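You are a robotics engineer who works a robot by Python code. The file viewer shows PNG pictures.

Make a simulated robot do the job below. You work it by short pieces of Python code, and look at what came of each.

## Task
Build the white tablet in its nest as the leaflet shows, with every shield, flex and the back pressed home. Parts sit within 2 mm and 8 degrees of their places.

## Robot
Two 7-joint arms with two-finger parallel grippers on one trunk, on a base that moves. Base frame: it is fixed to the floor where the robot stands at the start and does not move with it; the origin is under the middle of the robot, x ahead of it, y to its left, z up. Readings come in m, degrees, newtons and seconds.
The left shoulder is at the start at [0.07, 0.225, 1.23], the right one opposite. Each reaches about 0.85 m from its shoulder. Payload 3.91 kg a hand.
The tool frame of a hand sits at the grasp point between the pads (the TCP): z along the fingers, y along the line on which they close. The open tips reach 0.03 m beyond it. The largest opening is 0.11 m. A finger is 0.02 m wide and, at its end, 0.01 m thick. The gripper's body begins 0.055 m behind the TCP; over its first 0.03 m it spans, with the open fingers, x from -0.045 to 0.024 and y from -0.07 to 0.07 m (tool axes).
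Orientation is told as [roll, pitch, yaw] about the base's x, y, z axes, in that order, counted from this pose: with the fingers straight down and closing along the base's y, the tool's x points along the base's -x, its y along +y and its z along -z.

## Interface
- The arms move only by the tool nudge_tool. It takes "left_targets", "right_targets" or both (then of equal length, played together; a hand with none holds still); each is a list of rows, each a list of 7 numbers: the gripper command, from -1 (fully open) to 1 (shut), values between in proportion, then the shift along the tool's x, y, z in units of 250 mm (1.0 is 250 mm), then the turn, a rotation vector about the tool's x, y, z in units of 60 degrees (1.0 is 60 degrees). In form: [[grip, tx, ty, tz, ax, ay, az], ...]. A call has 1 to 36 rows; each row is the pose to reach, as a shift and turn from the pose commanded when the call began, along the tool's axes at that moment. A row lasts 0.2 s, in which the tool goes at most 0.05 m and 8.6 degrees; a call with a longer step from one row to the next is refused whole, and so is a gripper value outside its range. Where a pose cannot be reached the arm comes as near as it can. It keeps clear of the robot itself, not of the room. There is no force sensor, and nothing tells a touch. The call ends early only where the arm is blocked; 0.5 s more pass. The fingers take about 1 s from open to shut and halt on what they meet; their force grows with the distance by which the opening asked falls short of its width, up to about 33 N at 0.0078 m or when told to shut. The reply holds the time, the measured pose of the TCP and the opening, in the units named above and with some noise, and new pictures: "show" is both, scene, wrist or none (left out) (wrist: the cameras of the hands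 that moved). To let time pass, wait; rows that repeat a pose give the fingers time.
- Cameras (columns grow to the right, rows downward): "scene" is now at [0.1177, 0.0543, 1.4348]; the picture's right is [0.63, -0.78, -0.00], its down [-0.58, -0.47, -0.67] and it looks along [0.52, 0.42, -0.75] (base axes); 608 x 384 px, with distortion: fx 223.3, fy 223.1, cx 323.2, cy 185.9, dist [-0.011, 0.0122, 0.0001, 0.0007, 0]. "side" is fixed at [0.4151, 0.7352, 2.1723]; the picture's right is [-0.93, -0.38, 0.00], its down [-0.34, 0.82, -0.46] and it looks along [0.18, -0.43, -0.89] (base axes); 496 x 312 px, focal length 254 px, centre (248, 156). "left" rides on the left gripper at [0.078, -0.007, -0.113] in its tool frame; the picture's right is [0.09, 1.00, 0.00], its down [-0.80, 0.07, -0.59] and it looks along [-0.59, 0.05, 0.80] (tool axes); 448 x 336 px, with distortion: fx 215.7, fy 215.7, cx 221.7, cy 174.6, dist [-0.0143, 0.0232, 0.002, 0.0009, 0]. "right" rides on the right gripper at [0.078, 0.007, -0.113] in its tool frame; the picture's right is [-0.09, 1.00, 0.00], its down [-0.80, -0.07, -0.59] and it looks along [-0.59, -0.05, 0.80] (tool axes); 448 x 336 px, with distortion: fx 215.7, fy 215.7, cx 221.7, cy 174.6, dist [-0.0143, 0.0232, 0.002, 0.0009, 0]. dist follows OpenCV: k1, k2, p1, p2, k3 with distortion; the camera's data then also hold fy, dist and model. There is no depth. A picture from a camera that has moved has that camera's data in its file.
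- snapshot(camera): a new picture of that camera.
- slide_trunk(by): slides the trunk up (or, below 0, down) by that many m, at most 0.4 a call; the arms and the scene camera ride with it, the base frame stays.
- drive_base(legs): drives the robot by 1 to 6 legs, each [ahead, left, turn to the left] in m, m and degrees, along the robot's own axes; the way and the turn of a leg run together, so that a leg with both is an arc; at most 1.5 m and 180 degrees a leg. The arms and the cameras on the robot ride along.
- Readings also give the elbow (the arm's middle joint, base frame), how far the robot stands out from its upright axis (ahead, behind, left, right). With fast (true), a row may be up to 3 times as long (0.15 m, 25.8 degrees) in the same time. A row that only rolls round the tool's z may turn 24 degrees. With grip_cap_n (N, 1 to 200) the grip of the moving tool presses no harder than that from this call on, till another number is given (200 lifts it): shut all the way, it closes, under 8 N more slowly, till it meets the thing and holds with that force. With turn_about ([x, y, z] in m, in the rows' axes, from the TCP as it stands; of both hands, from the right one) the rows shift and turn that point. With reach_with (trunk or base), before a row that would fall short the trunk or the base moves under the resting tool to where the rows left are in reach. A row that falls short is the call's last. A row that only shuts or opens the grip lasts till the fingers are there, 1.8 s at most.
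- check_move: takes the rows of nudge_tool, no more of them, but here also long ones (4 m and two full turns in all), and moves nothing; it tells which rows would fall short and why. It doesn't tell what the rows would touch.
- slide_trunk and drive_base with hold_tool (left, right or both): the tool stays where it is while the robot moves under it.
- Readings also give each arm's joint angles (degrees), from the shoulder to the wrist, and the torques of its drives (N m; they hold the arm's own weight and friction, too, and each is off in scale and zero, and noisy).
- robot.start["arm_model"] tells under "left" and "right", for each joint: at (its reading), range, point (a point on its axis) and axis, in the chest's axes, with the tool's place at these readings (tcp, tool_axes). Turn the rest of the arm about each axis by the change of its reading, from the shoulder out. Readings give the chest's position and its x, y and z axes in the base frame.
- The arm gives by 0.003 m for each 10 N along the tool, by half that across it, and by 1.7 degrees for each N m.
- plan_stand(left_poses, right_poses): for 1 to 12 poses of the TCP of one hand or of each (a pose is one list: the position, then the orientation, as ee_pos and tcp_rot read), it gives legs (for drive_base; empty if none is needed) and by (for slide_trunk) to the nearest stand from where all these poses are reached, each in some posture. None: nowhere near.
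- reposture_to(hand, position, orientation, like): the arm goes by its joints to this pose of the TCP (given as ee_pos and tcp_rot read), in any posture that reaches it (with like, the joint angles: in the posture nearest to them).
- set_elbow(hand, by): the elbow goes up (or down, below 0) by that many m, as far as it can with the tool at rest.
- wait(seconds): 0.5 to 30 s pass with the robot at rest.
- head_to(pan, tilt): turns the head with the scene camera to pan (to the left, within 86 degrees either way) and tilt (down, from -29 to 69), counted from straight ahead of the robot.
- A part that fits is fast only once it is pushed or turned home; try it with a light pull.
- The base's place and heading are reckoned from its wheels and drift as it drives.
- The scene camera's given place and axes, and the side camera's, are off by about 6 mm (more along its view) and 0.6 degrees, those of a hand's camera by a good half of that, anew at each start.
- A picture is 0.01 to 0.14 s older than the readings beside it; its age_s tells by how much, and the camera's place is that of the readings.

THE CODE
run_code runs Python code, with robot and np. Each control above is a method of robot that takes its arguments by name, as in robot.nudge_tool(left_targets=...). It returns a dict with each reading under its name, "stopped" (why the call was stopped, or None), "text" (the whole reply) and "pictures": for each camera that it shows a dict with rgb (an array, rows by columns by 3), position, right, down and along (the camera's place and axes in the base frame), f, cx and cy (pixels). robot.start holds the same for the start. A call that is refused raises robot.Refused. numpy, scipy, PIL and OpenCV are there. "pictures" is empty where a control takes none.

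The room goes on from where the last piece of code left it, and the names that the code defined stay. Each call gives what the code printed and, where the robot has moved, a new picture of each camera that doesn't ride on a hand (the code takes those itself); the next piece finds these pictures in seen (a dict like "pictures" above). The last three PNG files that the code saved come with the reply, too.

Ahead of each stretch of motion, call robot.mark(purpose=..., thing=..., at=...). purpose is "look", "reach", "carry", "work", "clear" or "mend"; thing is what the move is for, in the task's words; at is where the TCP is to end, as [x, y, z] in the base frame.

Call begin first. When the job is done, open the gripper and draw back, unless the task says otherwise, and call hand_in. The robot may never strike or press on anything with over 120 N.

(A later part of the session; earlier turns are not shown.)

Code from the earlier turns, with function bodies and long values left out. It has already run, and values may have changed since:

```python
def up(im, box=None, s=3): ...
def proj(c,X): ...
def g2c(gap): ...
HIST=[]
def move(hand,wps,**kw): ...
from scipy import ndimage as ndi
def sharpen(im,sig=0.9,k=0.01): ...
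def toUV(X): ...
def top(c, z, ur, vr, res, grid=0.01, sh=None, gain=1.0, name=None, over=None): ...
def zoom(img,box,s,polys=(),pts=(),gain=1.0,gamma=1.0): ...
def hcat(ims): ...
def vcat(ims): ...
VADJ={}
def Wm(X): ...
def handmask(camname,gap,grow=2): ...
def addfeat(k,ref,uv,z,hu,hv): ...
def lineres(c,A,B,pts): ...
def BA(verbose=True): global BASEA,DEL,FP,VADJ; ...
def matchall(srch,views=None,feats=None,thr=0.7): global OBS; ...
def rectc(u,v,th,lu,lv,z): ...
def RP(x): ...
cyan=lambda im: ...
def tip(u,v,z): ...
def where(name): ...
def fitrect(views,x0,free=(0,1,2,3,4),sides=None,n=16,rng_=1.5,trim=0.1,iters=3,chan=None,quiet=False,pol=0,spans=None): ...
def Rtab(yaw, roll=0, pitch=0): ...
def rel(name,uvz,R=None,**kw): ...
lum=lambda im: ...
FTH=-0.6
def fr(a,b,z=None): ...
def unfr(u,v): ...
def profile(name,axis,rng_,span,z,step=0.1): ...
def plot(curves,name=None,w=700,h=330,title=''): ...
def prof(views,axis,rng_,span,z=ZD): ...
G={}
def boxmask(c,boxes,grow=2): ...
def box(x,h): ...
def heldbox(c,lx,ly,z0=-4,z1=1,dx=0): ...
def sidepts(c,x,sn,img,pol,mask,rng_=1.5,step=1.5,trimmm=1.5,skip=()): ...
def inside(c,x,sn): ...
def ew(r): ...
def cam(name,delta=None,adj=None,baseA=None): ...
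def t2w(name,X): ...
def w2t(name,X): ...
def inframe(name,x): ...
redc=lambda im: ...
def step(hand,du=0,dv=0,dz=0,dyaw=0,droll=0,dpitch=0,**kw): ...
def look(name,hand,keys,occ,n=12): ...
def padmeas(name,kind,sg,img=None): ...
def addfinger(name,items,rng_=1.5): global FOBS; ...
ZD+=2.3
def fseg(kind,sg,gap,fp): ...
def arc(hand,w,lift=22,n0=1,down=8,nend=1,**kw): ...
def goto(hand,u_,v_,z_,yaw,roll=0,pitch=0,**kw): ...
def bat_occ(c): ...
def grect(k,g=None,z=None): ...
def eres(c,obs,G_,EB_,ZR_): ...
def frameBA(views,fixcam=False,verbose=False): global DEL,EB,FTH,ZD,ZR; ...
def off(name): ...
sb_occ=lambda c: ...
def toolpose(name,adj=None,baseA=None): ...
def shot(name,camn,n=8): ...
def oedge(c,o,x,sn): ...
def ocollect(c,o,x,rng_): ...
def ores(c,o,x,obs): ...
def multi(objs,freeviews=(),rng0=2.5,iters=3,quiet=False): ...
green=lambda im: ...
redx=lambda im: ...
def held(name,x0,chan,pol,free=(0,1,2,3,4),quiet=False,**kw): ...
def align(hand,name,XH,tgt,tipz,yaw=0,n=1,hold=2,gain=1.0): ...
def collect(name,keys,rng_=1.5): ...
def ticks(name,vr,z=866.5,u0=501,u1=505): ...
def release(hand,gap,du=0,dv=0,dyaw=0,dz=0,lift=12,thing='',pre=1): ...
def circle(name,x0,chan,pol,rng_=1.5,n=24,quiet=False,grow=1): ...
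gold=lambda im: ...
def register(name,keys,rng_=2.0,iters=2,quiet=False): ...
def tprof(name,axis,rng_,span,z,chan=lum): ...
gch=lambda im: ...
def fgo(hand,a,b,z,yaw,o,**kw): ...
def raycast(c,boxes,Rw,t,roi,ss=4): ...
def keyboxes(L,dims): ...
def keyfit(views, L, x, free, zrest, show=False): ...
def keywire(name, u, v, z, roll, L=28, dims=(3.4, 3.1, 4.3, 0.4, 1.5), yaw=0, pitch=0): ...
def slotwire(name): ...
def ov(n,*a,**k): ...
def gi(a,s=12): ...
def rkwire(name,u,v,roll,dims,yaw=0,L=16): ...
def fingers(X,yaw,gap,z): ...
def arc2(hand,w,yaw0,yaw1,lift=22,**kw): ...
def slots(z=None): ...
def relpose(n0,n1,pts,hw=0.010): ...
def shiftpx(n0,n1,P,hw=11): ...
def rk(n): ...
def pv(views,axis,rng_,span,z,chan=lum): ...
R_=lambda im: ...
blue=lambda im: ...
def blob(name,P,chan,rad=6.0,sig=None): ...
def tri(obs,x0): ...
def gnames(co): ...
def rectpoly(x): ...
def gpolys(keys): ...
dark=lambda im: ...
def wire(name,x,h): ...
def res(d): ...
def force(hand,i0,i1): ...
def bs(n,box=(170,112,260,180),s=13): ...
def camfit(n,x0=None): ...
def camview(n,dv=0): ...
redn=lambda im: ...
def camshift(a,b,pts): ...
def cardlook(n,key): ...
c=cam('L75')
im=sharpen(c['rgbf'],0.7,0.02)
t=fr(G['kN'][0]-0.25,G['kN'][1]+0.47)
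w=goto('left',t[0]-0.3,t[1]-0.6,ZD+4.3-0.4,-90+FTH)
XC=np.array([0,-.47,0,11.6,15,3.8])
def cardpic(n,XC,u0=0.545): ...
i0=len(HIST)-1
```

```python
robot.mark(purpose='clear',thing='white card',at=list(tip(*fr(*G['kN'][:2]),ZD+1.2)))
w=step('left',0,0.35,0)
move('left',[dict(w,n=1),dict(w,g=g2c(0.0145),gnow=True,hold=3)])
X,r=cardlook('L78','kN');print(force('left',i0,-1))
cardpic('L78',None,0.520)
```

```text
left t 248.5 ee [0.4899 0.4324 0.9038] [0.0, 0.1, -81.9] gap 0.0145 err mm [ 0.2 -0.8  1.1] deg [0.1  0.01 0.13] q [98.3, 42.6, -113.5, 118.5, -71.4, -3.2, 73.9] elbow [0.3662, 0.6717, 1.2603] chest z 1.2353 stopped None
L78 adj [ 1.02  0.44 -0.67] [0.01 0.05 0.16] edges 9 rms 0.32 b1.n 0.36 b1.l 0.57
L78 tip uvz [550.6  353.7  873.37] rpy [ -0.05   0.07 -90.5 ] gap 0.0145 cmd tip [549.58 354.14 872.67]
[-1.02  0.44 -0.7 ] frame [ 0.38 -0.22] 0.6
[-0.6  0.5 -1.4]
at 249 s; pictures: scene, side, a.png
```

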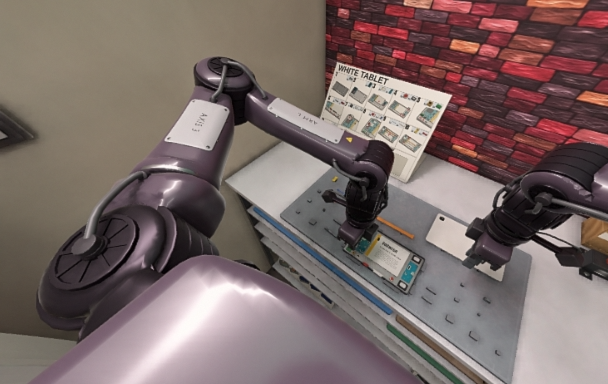

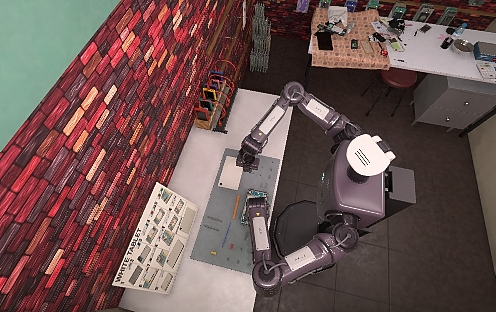

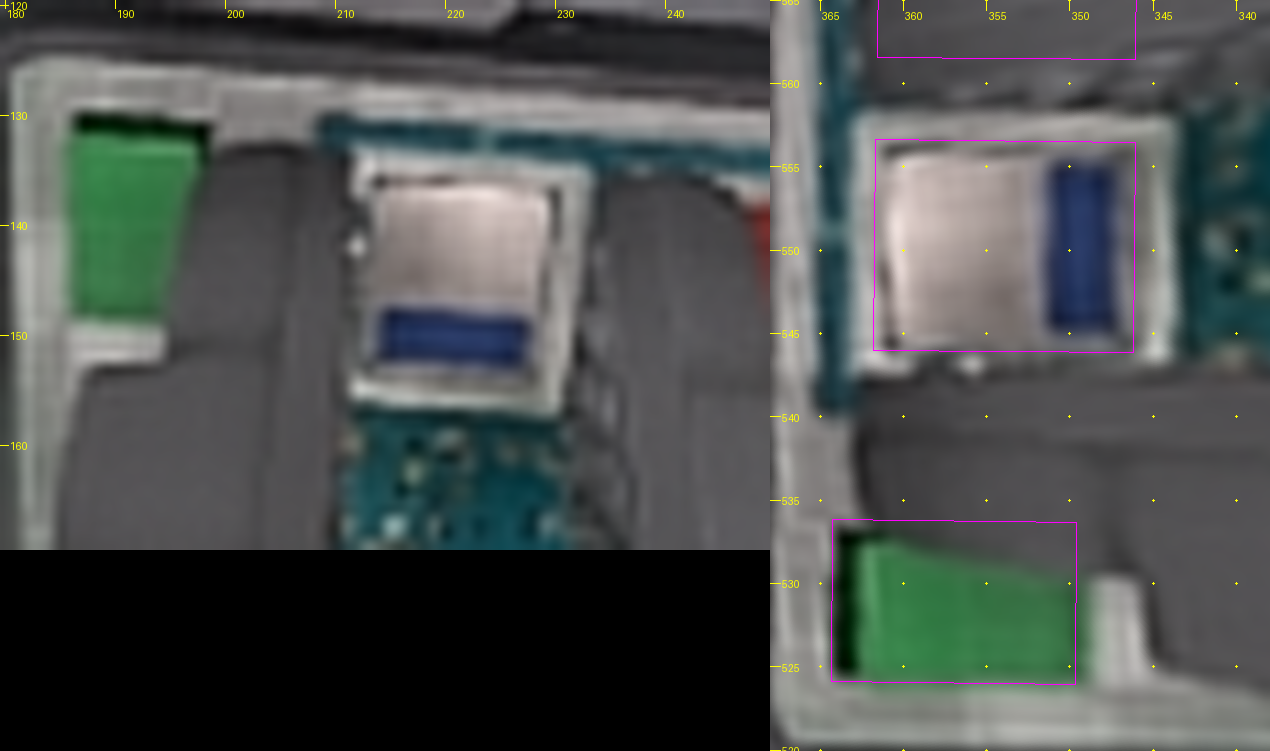

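```python
vcat([top(cam(n),0.876,(0.650,0.685),(0.225,0.365),0.0001,gain=1.2) for n in ['R39','R52','L42','R27']]).save('a.png')
vcat([top(cam(n),0.876,(0.665,0.695),(0.375,0.515),0.0001,gain=1.2) for n in ['L2','L28','L67','L73']]).save('b.png')
c=cam('leaf3');im=sharpen(c['rgbf'],0.7,0.02)
hcat([zoom(im[::-1,::-1],(105,195,230,325),6,gain=1.25),zoom(im[::-1,::-1],(220,195,345,330),6,gain=1.25)]).save('s.png')
```

```text
at 249 s; pictures: a.png, b.png, s.png
```

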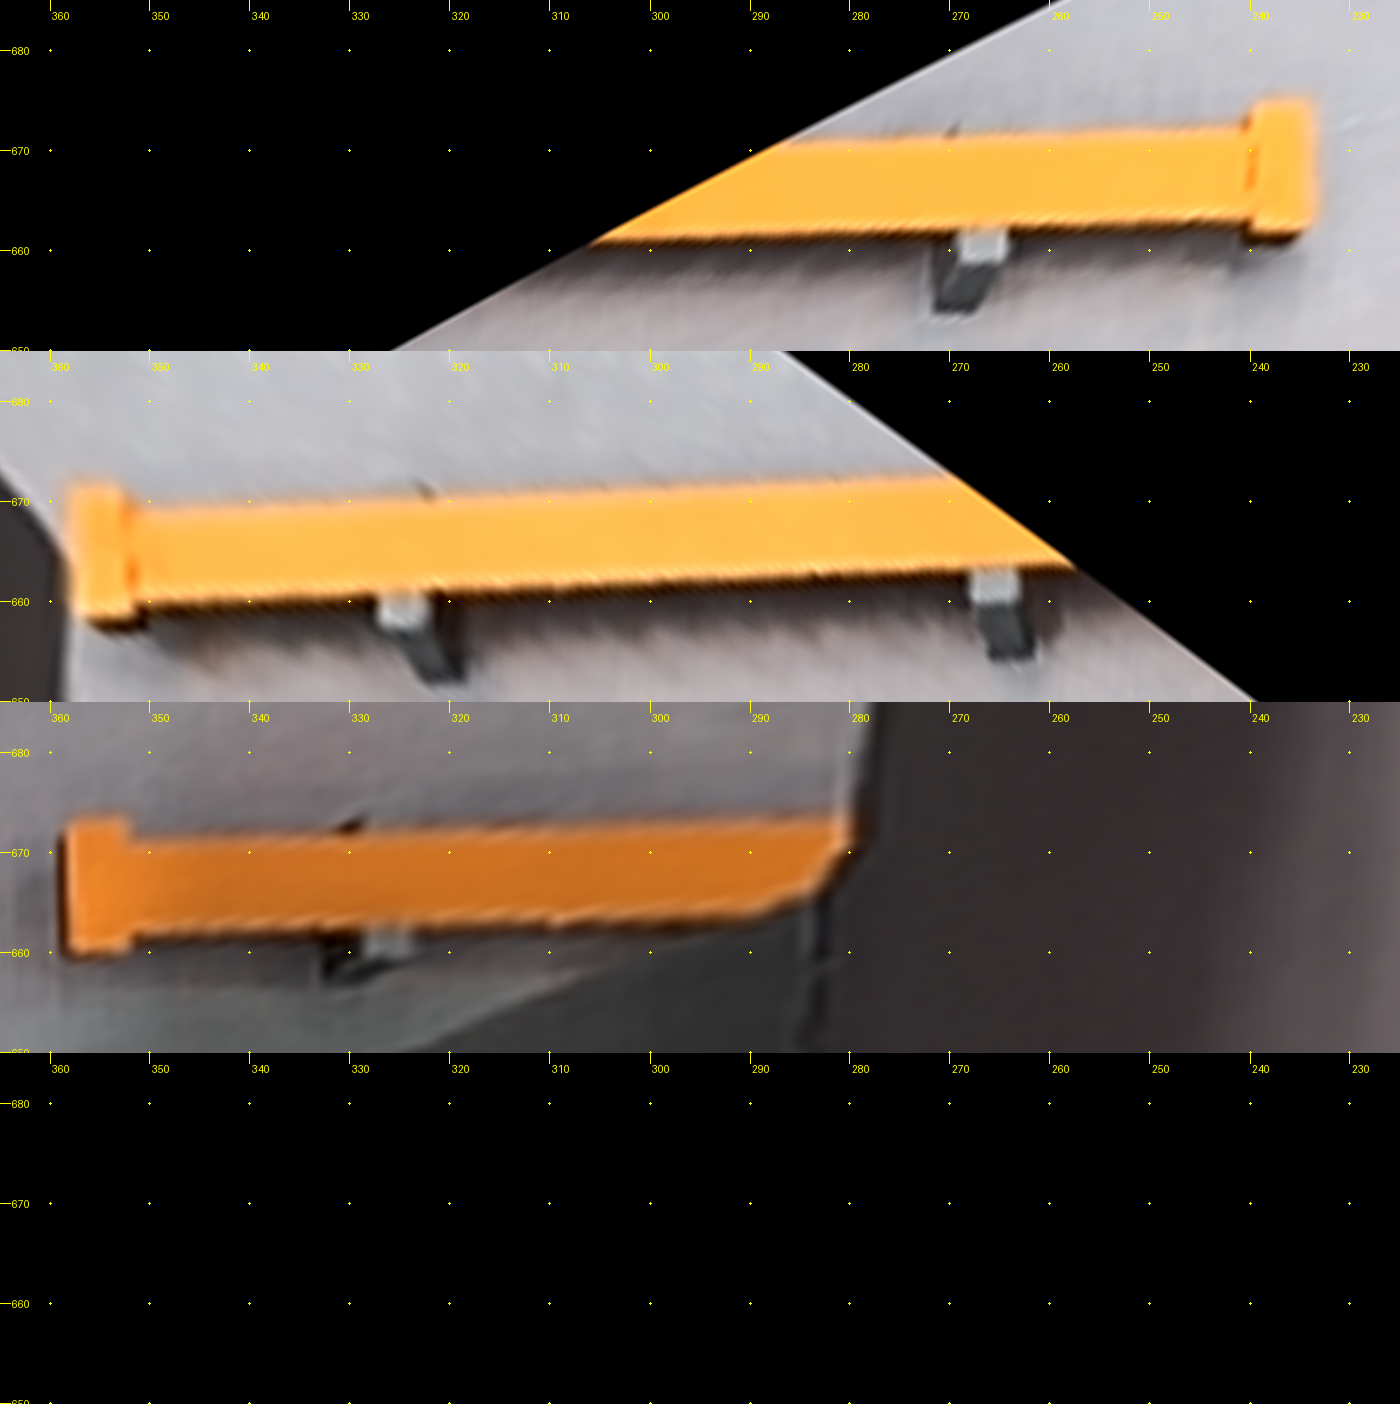

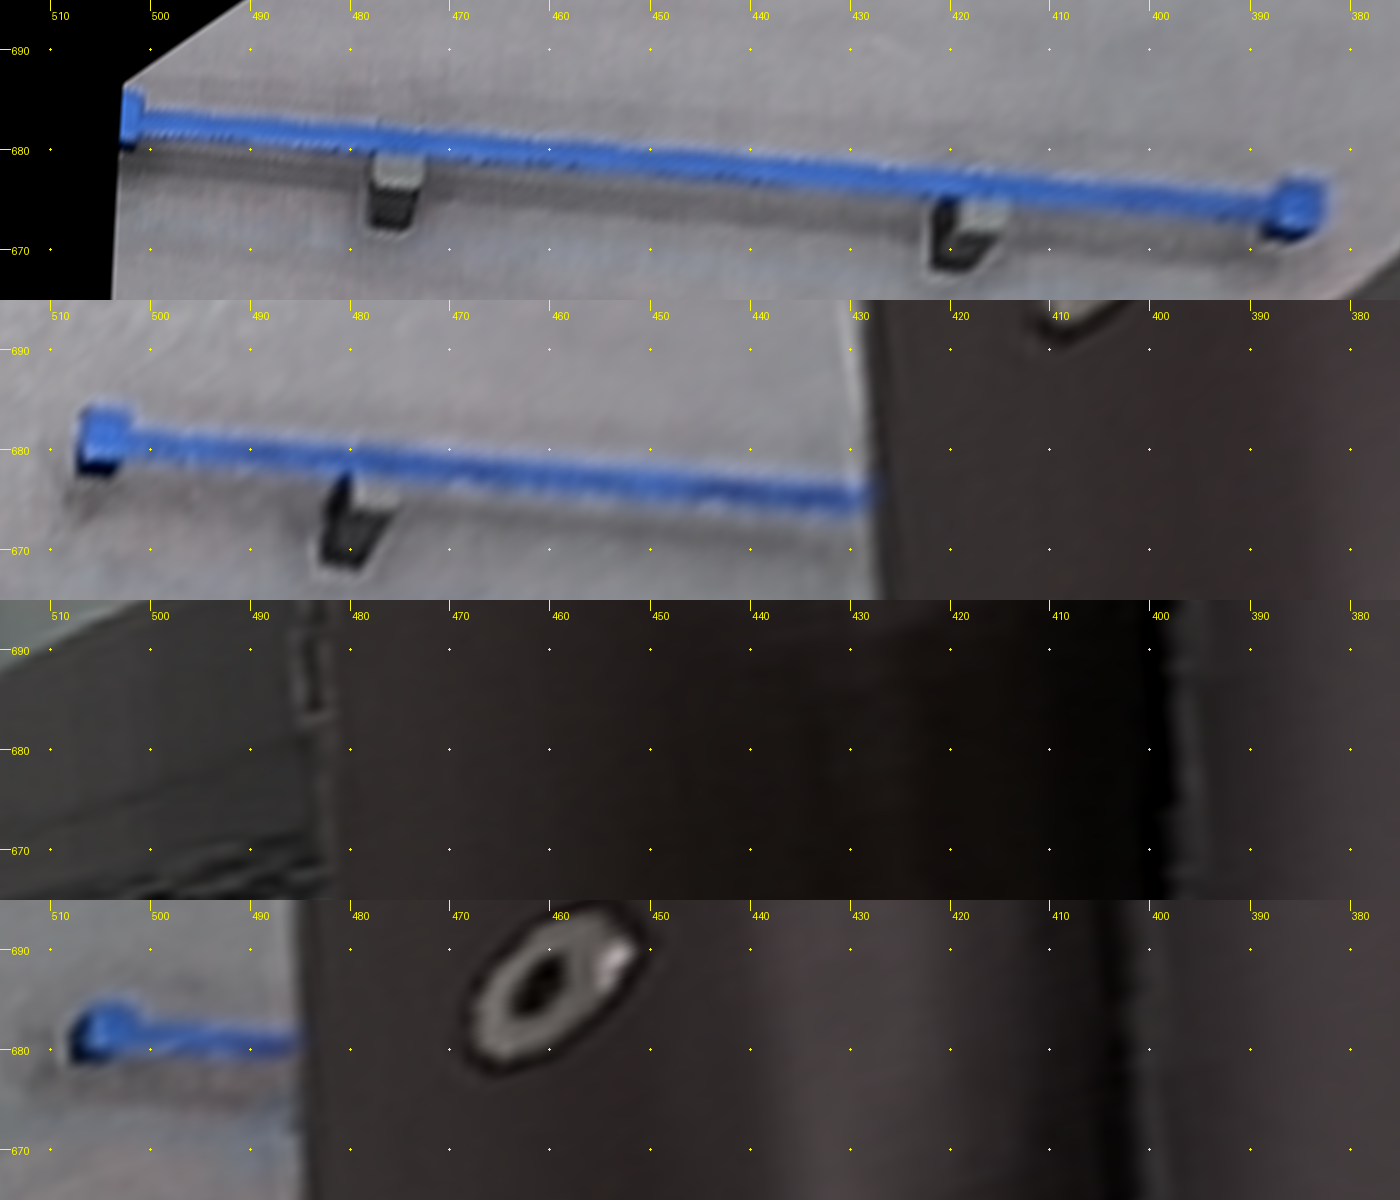

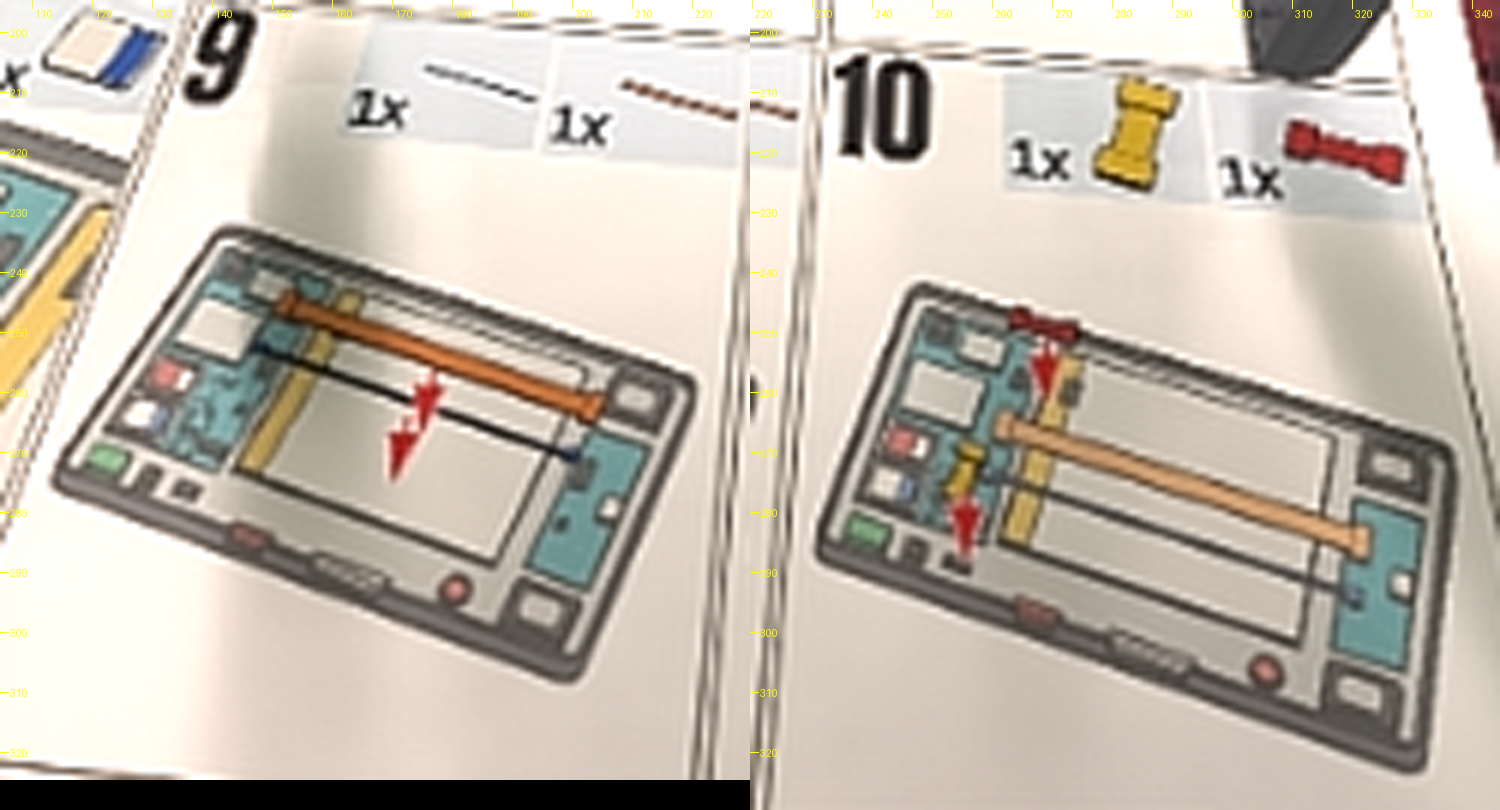

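```python
robot.mark(purpose='reach',thing='blue coax flex',at=list(tip(678.4,444.8,875)))
move('left',[step('left',2.2,0,0.6,n=2),step('left',2.2,0,10,n=2)])
X,r=look('L79','left',['RIM','sL','b1','b2','bCo','b4','dC','kN','J'],lambda c:[],n=24)
w=goto('left',678.2,444.8,883.5,-93.9)
move('left',arc('left',w,lift=12)[1:])
shot('L80','left',24);X,r=where('L80');print(off('L80'))
up(np.clip(cam('L80')['rgbf'],0,255).astype(np.uint8),None,2).save('a.png')
top(cam('L79'),(ZD+.4)/1e3,(0.515,0.60),(0.315,0.372),0.00008,grid=0.01,gain=1.3,over=gpolys(['kF','kN','J','X']),name='b.png')
```

```text
left t 250.0 ee [0.4919 0.4337 0.9121] [-0.1, 0.2, -81.9] gap 0.0146 err mm [ 0.   0.2 -0.6] deg [0.18 0.13 0.13] q [99.2, 42.8, -112.6, 118.8, -72.5, -2.0, 74.2] elbow [0.3644, 0.6737, 1.2686] chest z 1.2353 stopped None
L79 adj [ 1.71 -0.48  0.36] [-0.02  0.27  0.14] edges 13 rms 0.18 b1.l 0.42 kN.f 0.59 kN.r 1.14 kN.l 0.60
L79 tip uvz [552.91 353.48 883.05] rpy [ -0.33   0.15 -90.47] gap 0.0146 cmd tip [551.78 354.14 882.67]
left t 251.8 ee [0.6036 0.5423 0.9135] [-0.5, -0.2, -85.0] gap 0.0146 err mm [0.5 0.  0. ] deg [-0.24  0.48  0.2 ] q [101.2, 42.8, -117.4, 90.2, -70.3, 8.2, 43.6] elbow [0.3629, 0.6736, 1.2713] chest z 1.2369 stopped None
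L80 tip uvz [677.89 444.87 884.12] rpy [ -0.41  -0.21 -93.7 ] gap 0.0146 cmd tip [678.2 444.8 883.5]
[ 0.3062225  -0.06981376 -0.62434861]
at 252 s; pictures: scene, side, a.png, b.png
```

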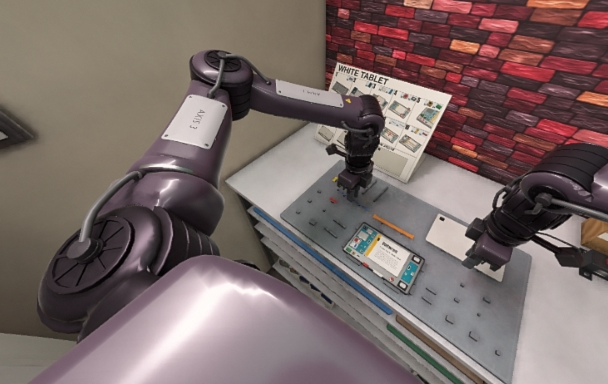

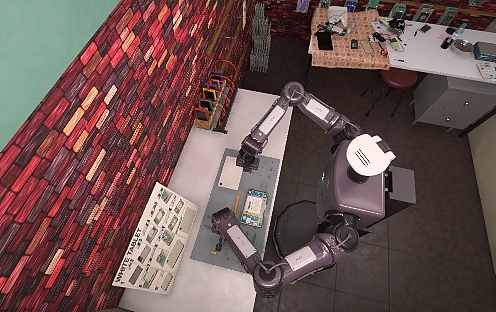

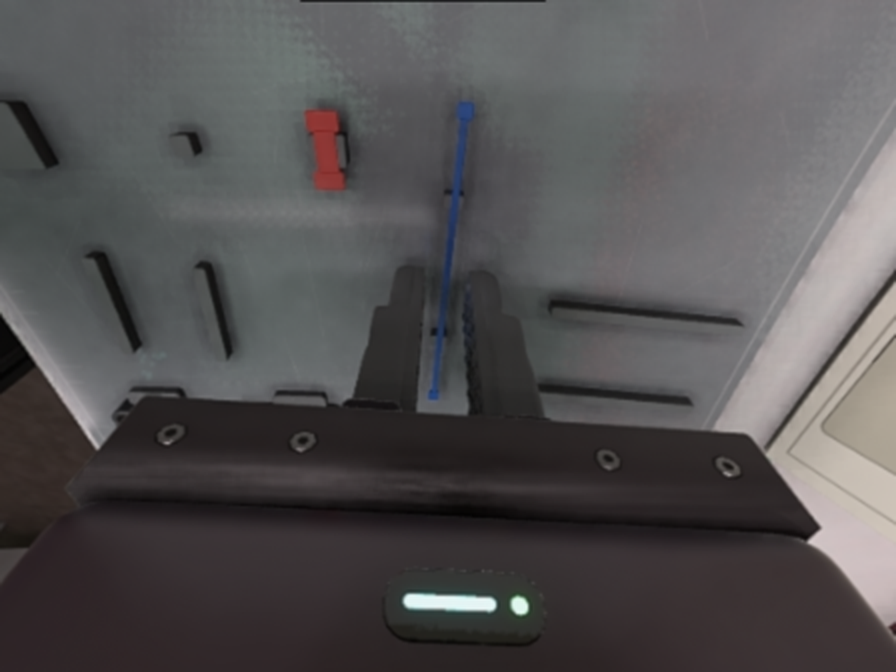

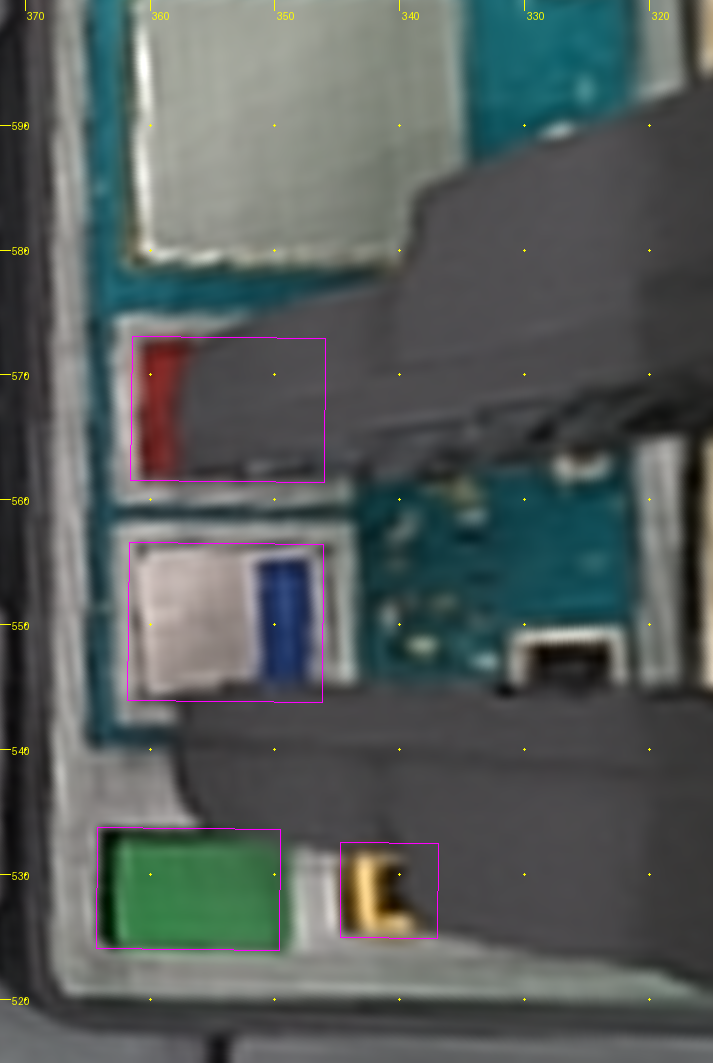

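```python
c=cam('L80');im=sharpen(c['rgbf'],0.7,0.02)
hcat([zoom(im,(220,44,246,72),16,gain=1.5),zoom(im,(214,86,240,114),16,gain=1.5),zoom(im,(206,160,232,204),16,gain=1.5)]).save('a.png')
vcat([top(cam(n),0.877,(0.668,0.690),(0.378,0.512),0.0001,gain=1.3) for n in ['L80','L2','L3','L28','L27']]).save('b.png')
bluec=lambda im:im[...,2]-im[...,0]
def stripline(name,p0,p1,z,chan,hw=4,n=40,sel=None):
    """centre and width of a strip between p0 and p1 (uv mm) in the plane z"""
    c=cam(name);g=chan(c['rgbf']);p0=np.array(p0,float);p1=np.array(p1,float);e=(p1-p0)/np.linalg.norm(p1-p0);nr=np.array([e[1],-e[0]]);xs=np.arange(-hw,hw+.01,.1);out=[]
    m=handmask(c['cam'],c['gap'],1)
    for t in np.linspace(0,1,n):
        P=p0+(p1-p0)*t;pts=np.array([np.c_[P+xs[:,None]*nr+d*e,np.full(len(xs),z)] for d in(-.7,0,.7)]);q=proj(c,Wm(pts.reshape(-1,3)/1e3))
        if (q[:,0]<2).any() or (q[:,0]>445).any() or (q[:,1]<3).any() or (q[:,1]>333).any() or m[q[:,1].round().astype(int),q[:,0].round().astype(int)].any(): continue
        v=ndi.map_coordinates(g,[q[:,1],q[:,0]],order=3).reshape(3,-1).mean(0);v=v-np.r_[v[:5],v[-5:]].mean()
        if v.max()<8: continue
        w=np.clip(v-.3*v.max(),0,None);x=(w*xs).sum()/w.sum();out.append([*(P+x*nr),(v>.5*v.max()).sum()*.1])
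    return np.array(out)
for n_ in ['L80','L2','L3','L28','L1']:
    s=stripline(n_,(674.6,392),(682,498),877,bluec);k=np.polyfit(s[:,1]-445,s[:,0],1);print(n_,len(s),'u at 445: %.2f yaw %.2f width %.2f'%(k[1],-np.degrees(np.arctan(k[0])),np.median(s[:,2])),(toUV(cam(n_)['position'])*1e3).round(0))
```

```text
L80 40 u at 445: 678.41 yaw -4.21 width 2.90 [ 677.  523. 1025.]
L2 40 u at 445: 677.81 yaw -4.38 width 3.00 [ 564.  499. 1029.]
L3 33 u at 445: 677.26 yaw -4.50 width 2.90 [ 562.  500. 1014.]
L28 23 u at 445: 675.35 yaw -4.29 width 2.40 [ 525.  569. 1023.]
L1 40 u at 445: 678.31 yaw -4.30 width 3.50 [ 564.  487. 1103.]
at 252 s; pictures: a.png, b.png
```

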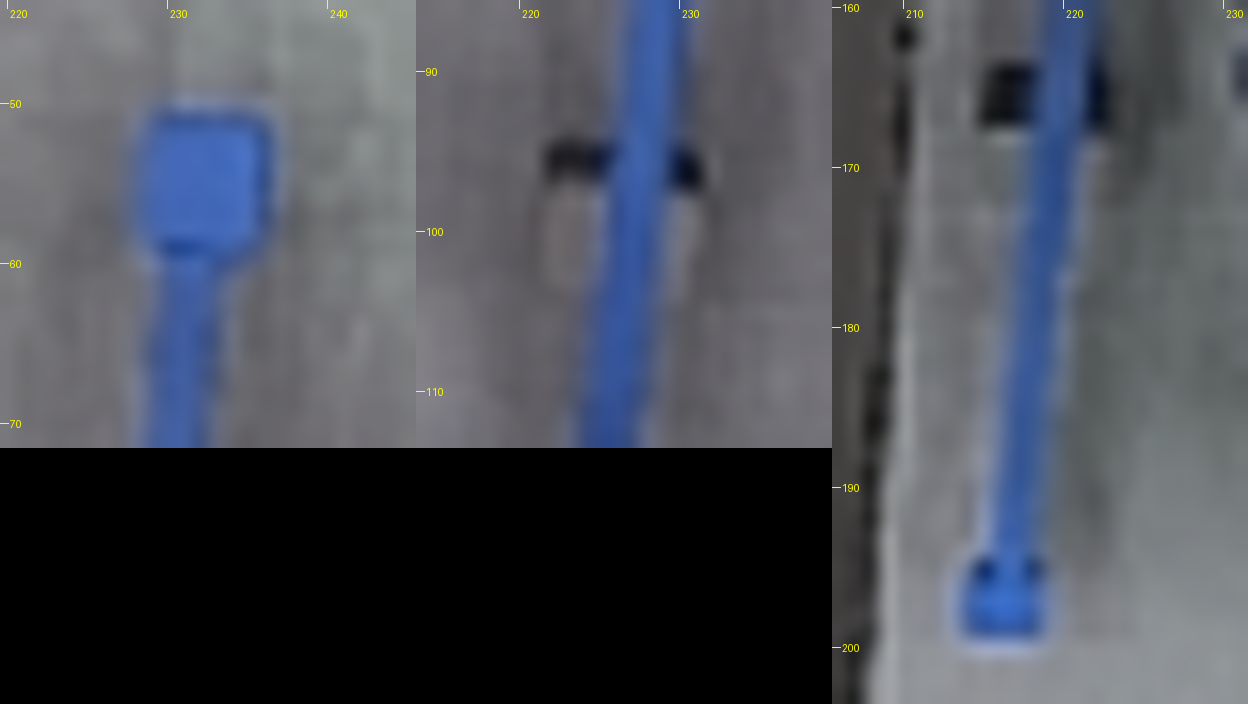

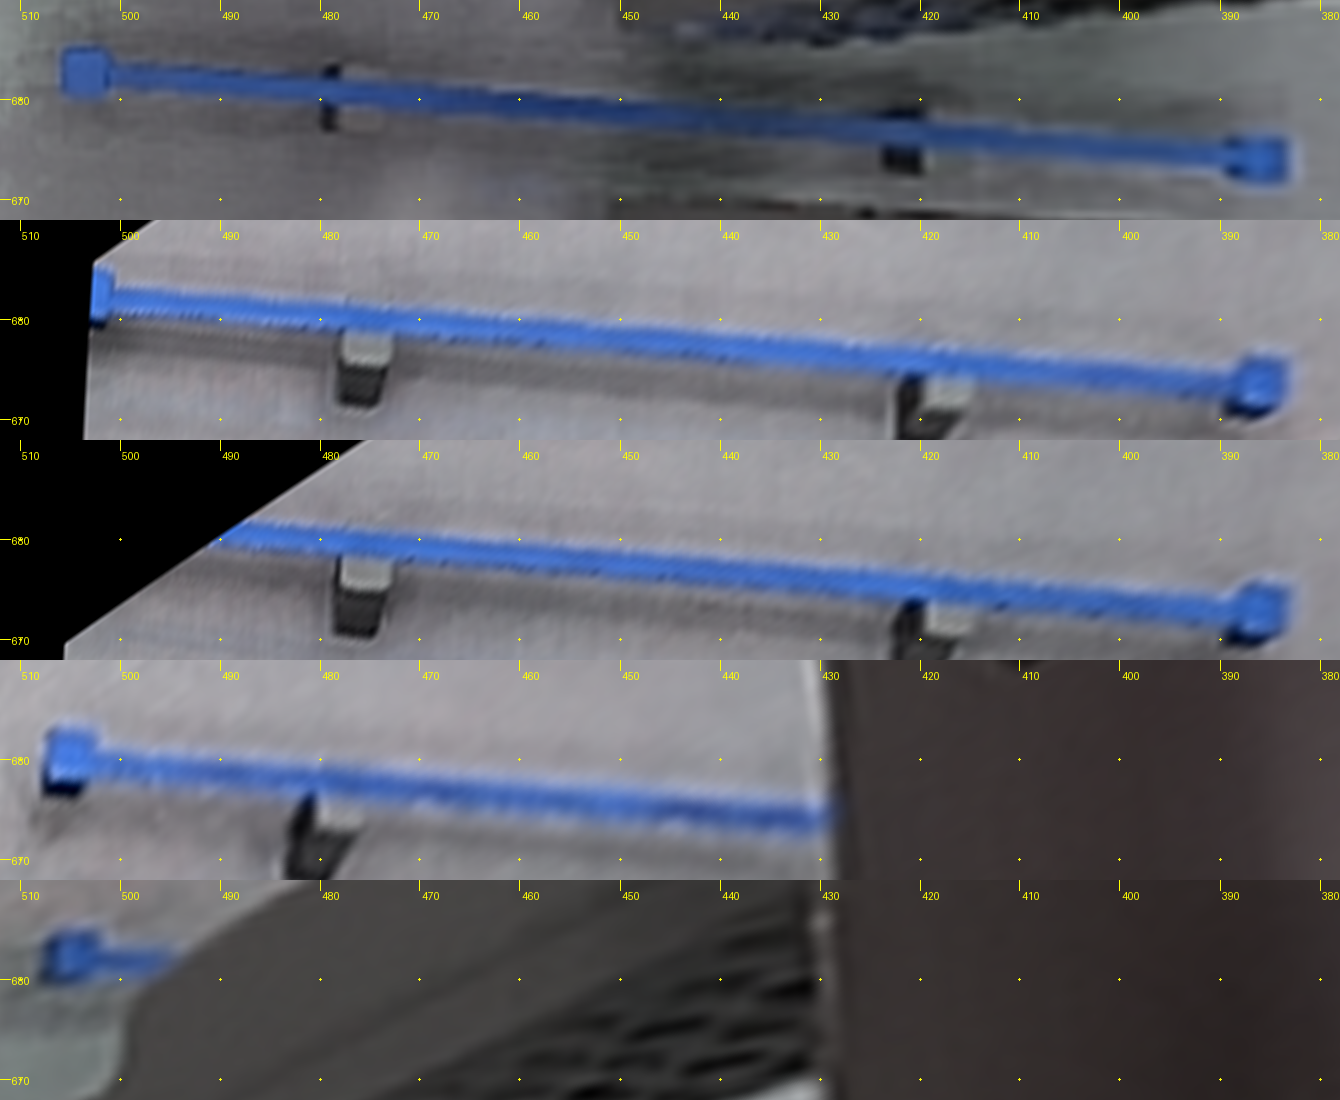

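```python
move('left',[step('left',0.4,-0.6,-9.6,-0.4,n=3,hold=1)])
shot('L81','left',24);X,r=where('L81');print(off('L81'))
camshift('L80','L81',[[682.5,503.5,876],[638,491,876],[592,491,874.4],[681,479,872],[677,421,872],[584,452,874.4]])
def coaxin(n,z=1.5):
    s=stripline('T:'+n,(0,-45),(0,55),z,bluec);k=np.polyfit(s[:,1],s[:,0],1);print(n,len(s),'u0 %.2f yaw %.2f width %.2f'%(k[1],-np.degrees(np.arctan(k[0])),np.median(s[:,2])));return k
coaxin('L81')
top(cam('T:L81'),0.002,(-0.008,0.008),(-0.066,0.066),0.0001,gain=1.4,name='a.png')
```

```text
left t 252.9 ee [0.6043 0.5423 0.9028] [0.0, 0.2, -85.5] gap 0.0146 err mm [ 0.7  0.6 -1.1] deg [0.2  0.02 0.1 ] q [100.1, 42.4, -117.6, 89.9, -69.2, 7.1, 43.3] elbow [0.366, 0.6732, 1.2663] chest z 1.2369 stopped None
L81 tip uvz [679.18 444.99 873.19] rpy [  0.     0.18 -94.18] gap 0.0146 cmd tip [678.6 444.2 873.9]
[-0.58366206 -0.78792733  0.70980025]
camera shift vs reading [-0.73 -0.68  1.9 ] rms 0.16 6
L81 40 u0 -0.05 yaw -0.02 width 2.80
at 253 s; pictures: scene, side, a.png
```

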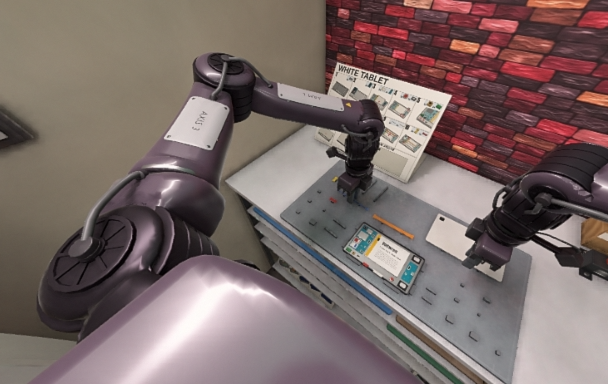

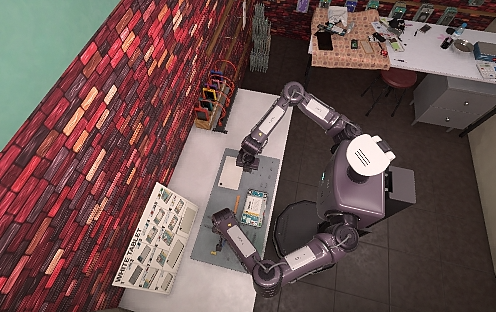

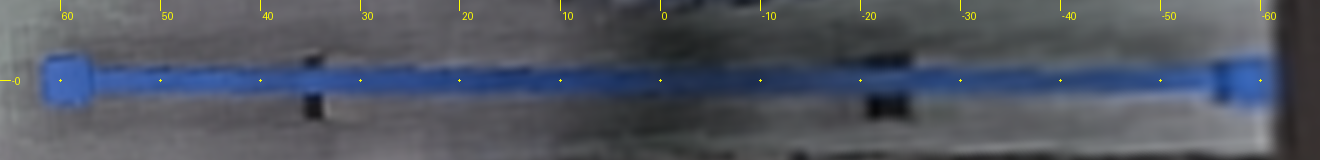

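```python
move('left',[step('left',0,0,-0.8,n=1,hold=1),dict(g=g2c(0.0003),gnow=True,hold=4)],grip_cap_n=8)
shot('L82','left',24);X,r=where('L82');print(off('L82'))
camshift('L81','L82',[[638,491,876],[592,491,874.4],[584,452,874.4],[540,455,874.4],[722,438,874.4]])
coaxin('L82')
vcat([top(cam('T:'+n),0.002,(-0.008,0.008),(-0.066,0.066),0.0001,gain=1.4) for n in ['L81','L82']]).save('a.png')
up(np.clip(cam('L82')['rgbf'],0,255).astype(np.uint8),(150,30,300,220),5).save('b.png')
```

```text
left t 255.2 ee [0.6045 0.542  0.9031] [-0.2, 0.1, -85.5] gap 0.0017 err mm [0.9 0.3 0. ] deg [0.08 0.21 0.1 ] q [99.9, 42.3, -117.6, 89.6, -69.2, 7.3, 43.1] elbow [0.3654, 0.6719, 1.2705] chest z 1.2369 stopped None
L82 tip uvz [679.19 444.18 873.14] rpy [ -0.14   0.04 -94.23] gap 0.0017 cmd tip [678.6 444.2 873.1]
[-0.59344191  0.02427267 -0.0421353 ]
camera shift vs reading [ 0.41  0.38 -0.95] rms 0.13 5
L82 17 u0 0.03 yaw -0.15 width 2.70
at 255 s; pictures: scene, side, a.png, b.png
```

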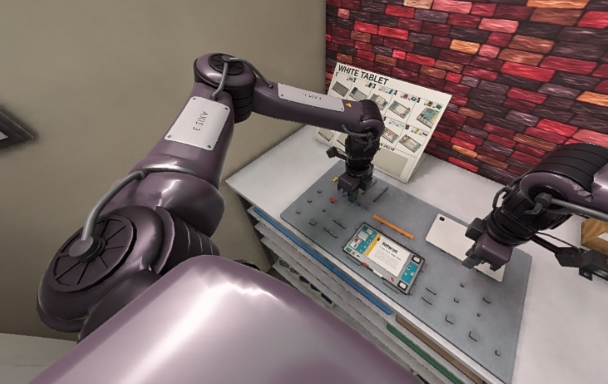

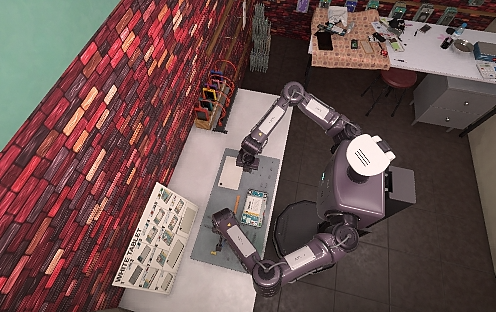

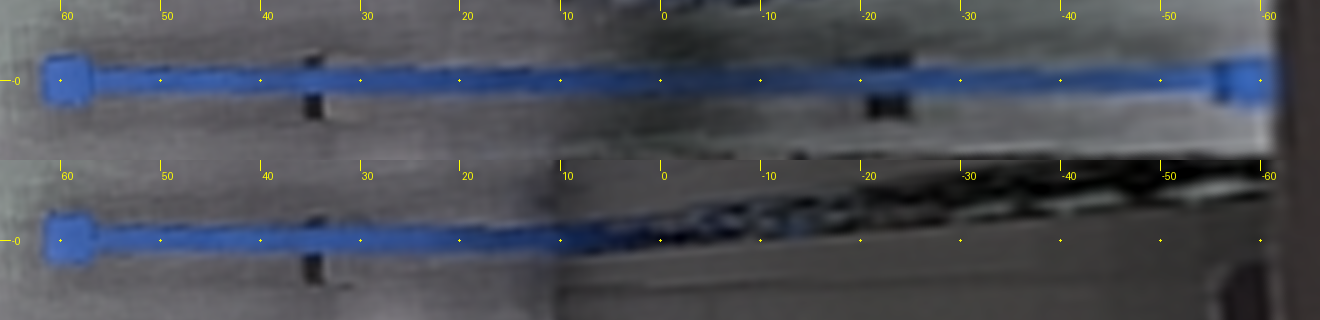

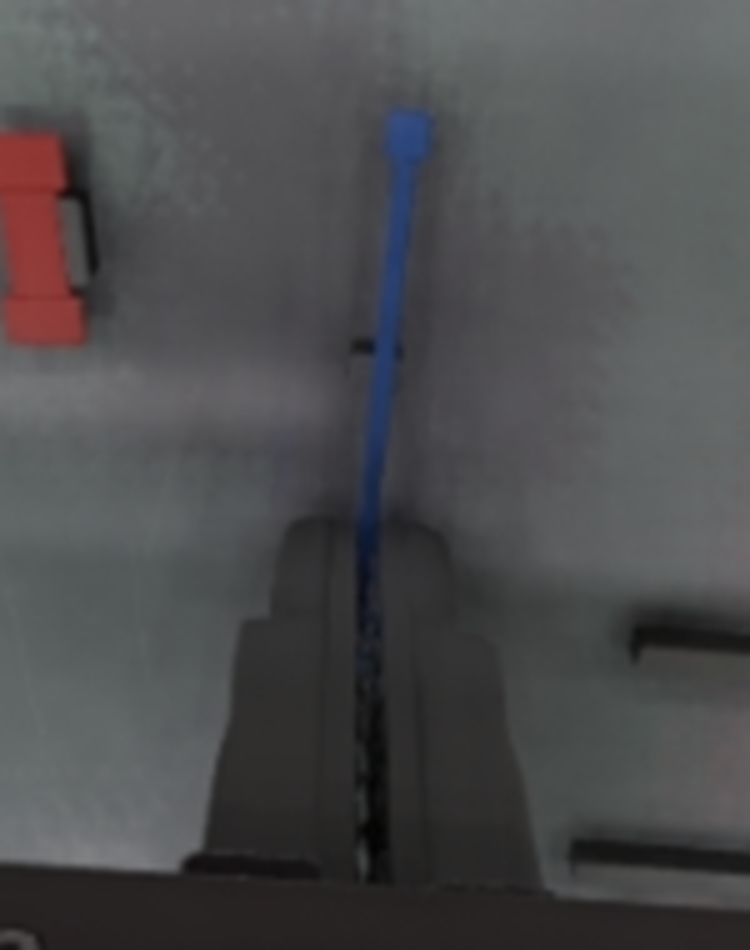

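```python
robot.mark(purpose='carry',thing='blue coax flex',at=list(tip(*fr(-8.5,-9.4),ZD+1.5)))
w=fgo('left',-8.5,-9.4,7.0,-90,[-0.3,-0.3,-0.6])
move('left',arc('left',w,lift=22,n0=2))
LK5=['RIM','B','b1','b2','b4','dC','sBig','gN','gF']
def longocc(hw): return lambda c:[heldbox(c,130,hw,-4,2)]
X,r=look('L83','left',LK5,longocc(7),n=24);print(off('L83').round(2),unfr(*X[:2]).round(2),X[2]-ZD)
coaxin('L83')
up(np.clip(cam('L83')['rgbf'],0,255).astype(np.uint8),None,2).save('a.png')
top(cam('L83'),(ZD+.4)/1e3,(0.545,0.595),(0.29,0.34),0.00007,grid=0.005,gain=1.2,over=gpolys(['bCo','b2','b4','B']),name='b.png')
```

```text
left t 258.0 ee [0.515  0.3476 0.9103] [-0.3, 0.0, -81.8] gap 0.0017 err mm [-1.3 -0.9  1.1] deg [-0.04  0.3   0.03] q [99.1, 24.7, -112.3, 110.0, -70.0, 1.5, 83.8] elbow [0.4211, 0.5978, 1.2769] chest z 1.2378 stopped None
L83 adj [1.8  0.77 0.11] [-0.27  0.23 -0.24] edges 21 rms 0.44 B.f 1.18 B.n 2.17 B.l -1.24 b1.n 0.36 b2.r -0.31 b2.l 0.30 b4.r -0.57 b4.n -0.31 dC.r 0.38 dC.l -1.05
L83 tip uvz [563.61 265.75 880.33] rpy [ -0.47  -0.22 -90.72] gap 0.0017 cmd tip [563.11 266.38 879.17]
[-0.5   0.63 -1.16] [ -8.29 -10.33] 7.56005895777912
L83 17 u0 0.12 yaw -0.06 width 2.60
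at 258 s; pictures: scene, side, a.png, b.png
```

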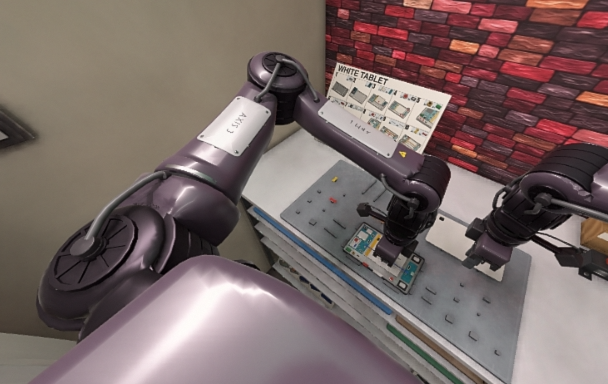

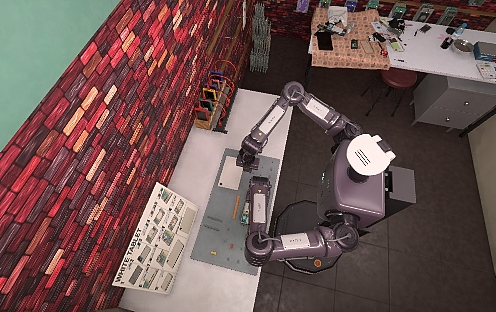

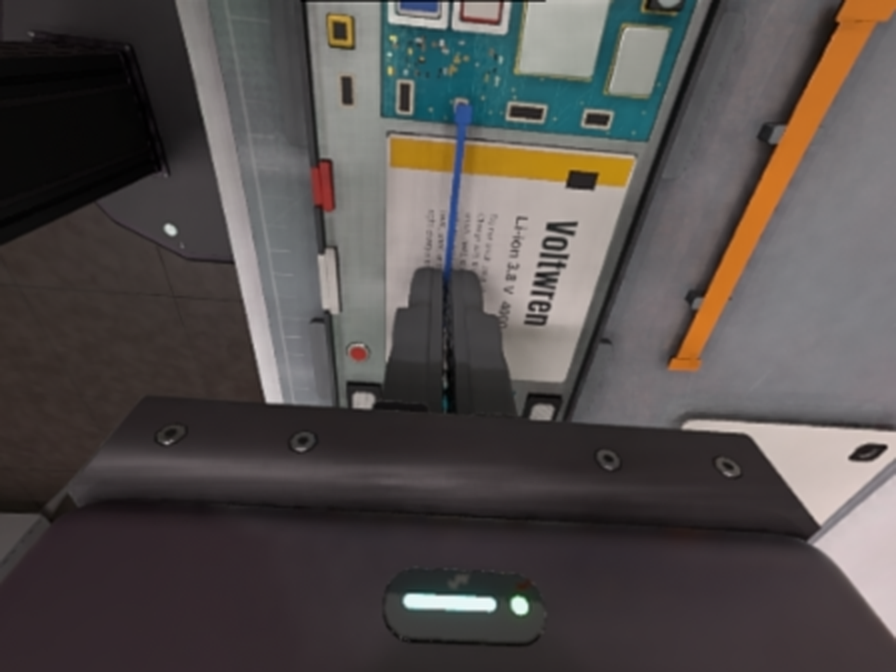

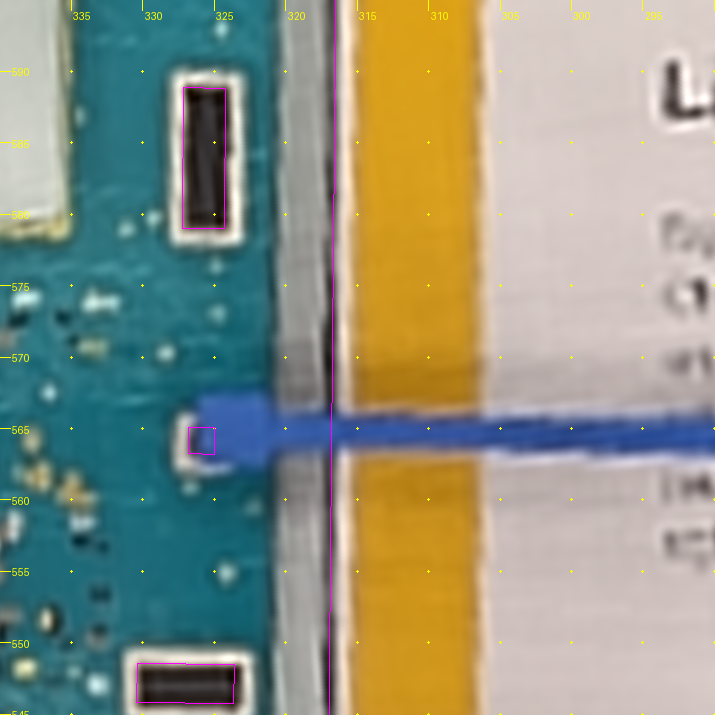

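```python
LK5=['RIM','b1','b2','b4','dC','sL','kF']
def coaxoff(n,zh=2.3):
    k=coaxin(n);xs,val,_=tprof('T:'+n,'v',(52,66),(-1.9,-1.5),zh,bluec);xs,val2,_=tprof('T:'+n,'v',(52,66),(1.5,1.9),zh,bluec);val=val+val2
    h=(val.max()+np.median(val[-10:]))/2;ii=np.where(val>h)[0];vh=xs[ii[-1]]-2.45
    P=t2w(n,[[np.polyval(k,v),v,zh] for v in(vh,vh-119.2)])
    print('head v in hand %.2f'%vh,'left',(unfr(*P[0,:2])-[-8.4,49.85]).round(2),'right',(unfr(*P[1,:2])-[-8.6,-69.35]).round(2),'z',(P[:,2]-ZD).round(2))
VADJ.pop('L83');register('L83',LK5);where('L83');coaxoff('L83')
top(cam('L83'),(ZD+.4)/1e3,(0.51,0.635),(0.22,0.36),0.00015,grid=0.01,gain=1.2,over=gpolys(['bCo','b2','b4','b1','dC','RIM','cB','cM']),name='b.png')
```

```text
L83 adj [ 2.25  0.75 -0.  ] [-0.13  0.67 -0.08] edges 25 rms 0.34 RIM.n 0.32 b4.f 0.31 b4.r -0.61 b4.n -0.33 dC.l -0.94 sL.f -0.34 sL.r 0.34 sL.n 0.57 sL.l -0.50
L83 tip uvz [563.84 265.77 880.22] rpy [ -0.88  -0.01 -90.56] gap 0.0017 cmd tip [563.11 266.38 879.17]
L83 17 u0 0.12 yaw -0.06 width 2.60
head v in hand 57.15 left [ 0.58 -3.01] right [ 0.61 -3.01] z [9.74 9.76]
at 258 s; pictures: b.png
```

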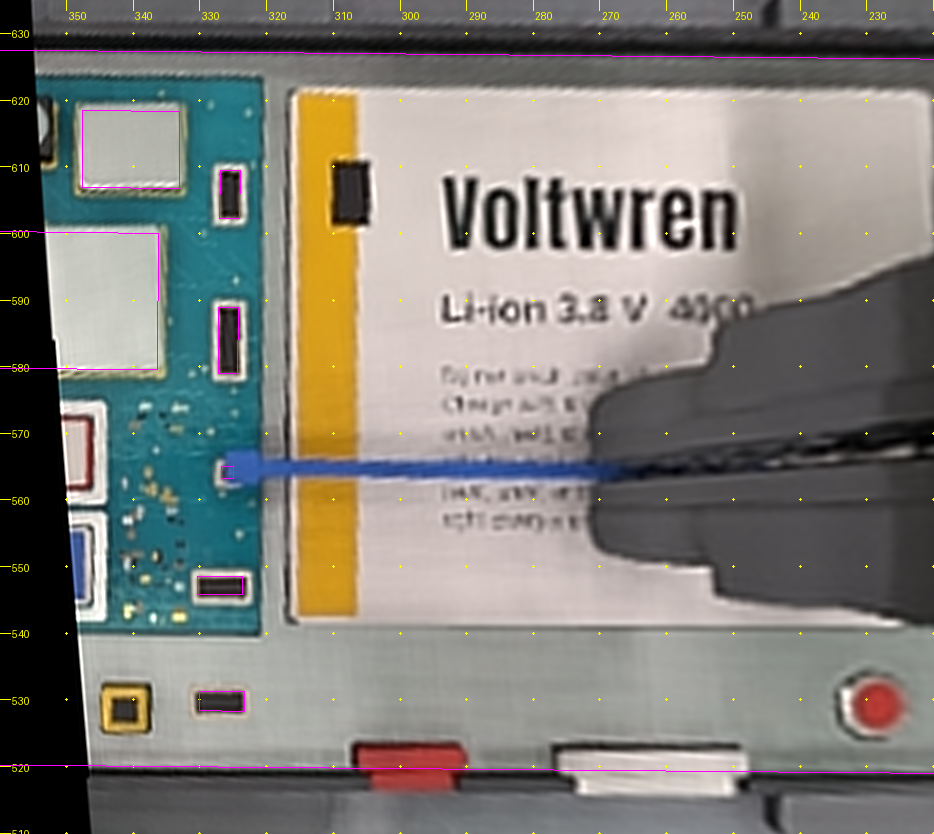

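```python
i0=len(HIST)-1
move('left',[step('left',-0.45,0.9,-5.6,0,n=3,hold=1)])
X,r=look('L84','left',LK5,longocc(7),n=24);print(off('L84').round(2),unfr(*X[:2]).round(2),X[2]-ZD,force('left',i0,-1))
def coaxoff(n,zh=2.3,vh=59.1):
    k=coaxin(n)
    P=t2w(n,[[np.polyval(k,v),v,zh] for v in(vh,vh-119.2)])
    print('left',(unfr(*P[0,:2])-[-8.4,49.85]).round(2),'right',(unfr(*P[1,:2])-[-8.6,-69.35]).round(2),'z',(P[:,2]-ZD).round(2))
coaxoff('L84')
hcat([top(cam('L84'),(ZD+.4)/1e3,(0.545,0.595),(0.265,0.335),0.00008,grid=0.005,gain=1.2,over=gpolys(['bCo','b2','b4'])),top(cam('T:L84'),0.0023,(-0.008,0.008),(0.05,0.066),0.00004,grid=0.002,gain=1.3)]).save('b.png')
```

```text
left t 259.1 ee [0.5158 0.3491 0.9056] [-0.2, 0.0, -81.8] gap 0.0017 err mm [ 0.  -0.2  2. ] deg [-0.03  0.2   0.03] q [98.5, 24.8, -112.7, 109.9, -69.5, 0.8, 83.5] elbow [0.4251, 0.5992, 1.2727] chest z 1.2378 stopped None
L84 adj [ 0.96  0.01 -0.3 ] [-0.1   0.62  0.07] edges 25 rms 0.38 RIM.n 0.32 b1.n 0.38 b4.r -0.38 b4.n -0.38 dC.r 0.32 dC.n -0.33 dC.l -0.83 sL.f -0.37 sL.r 0.38 sL.n 0.62 sL.l -0.35
L84 tip uvz [563.22 266.98 875.02] rpy [ -0.8   -0.03 -90.53] gap 0.0017 cmd tip [562.66 267.28 873.57]
[-0.56  0.3  -1.45] [-8.69 -9.1 ] 2.249823561598646 [-1.5  0.7 -1.2]
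L84 17 u0 0.07 yaw -0.11 width 2.60
left [-0.08  0.15] right [-0.1   0.15] z [4.51 4.58]
at 259 s; pictures: scene, side, b.png
```

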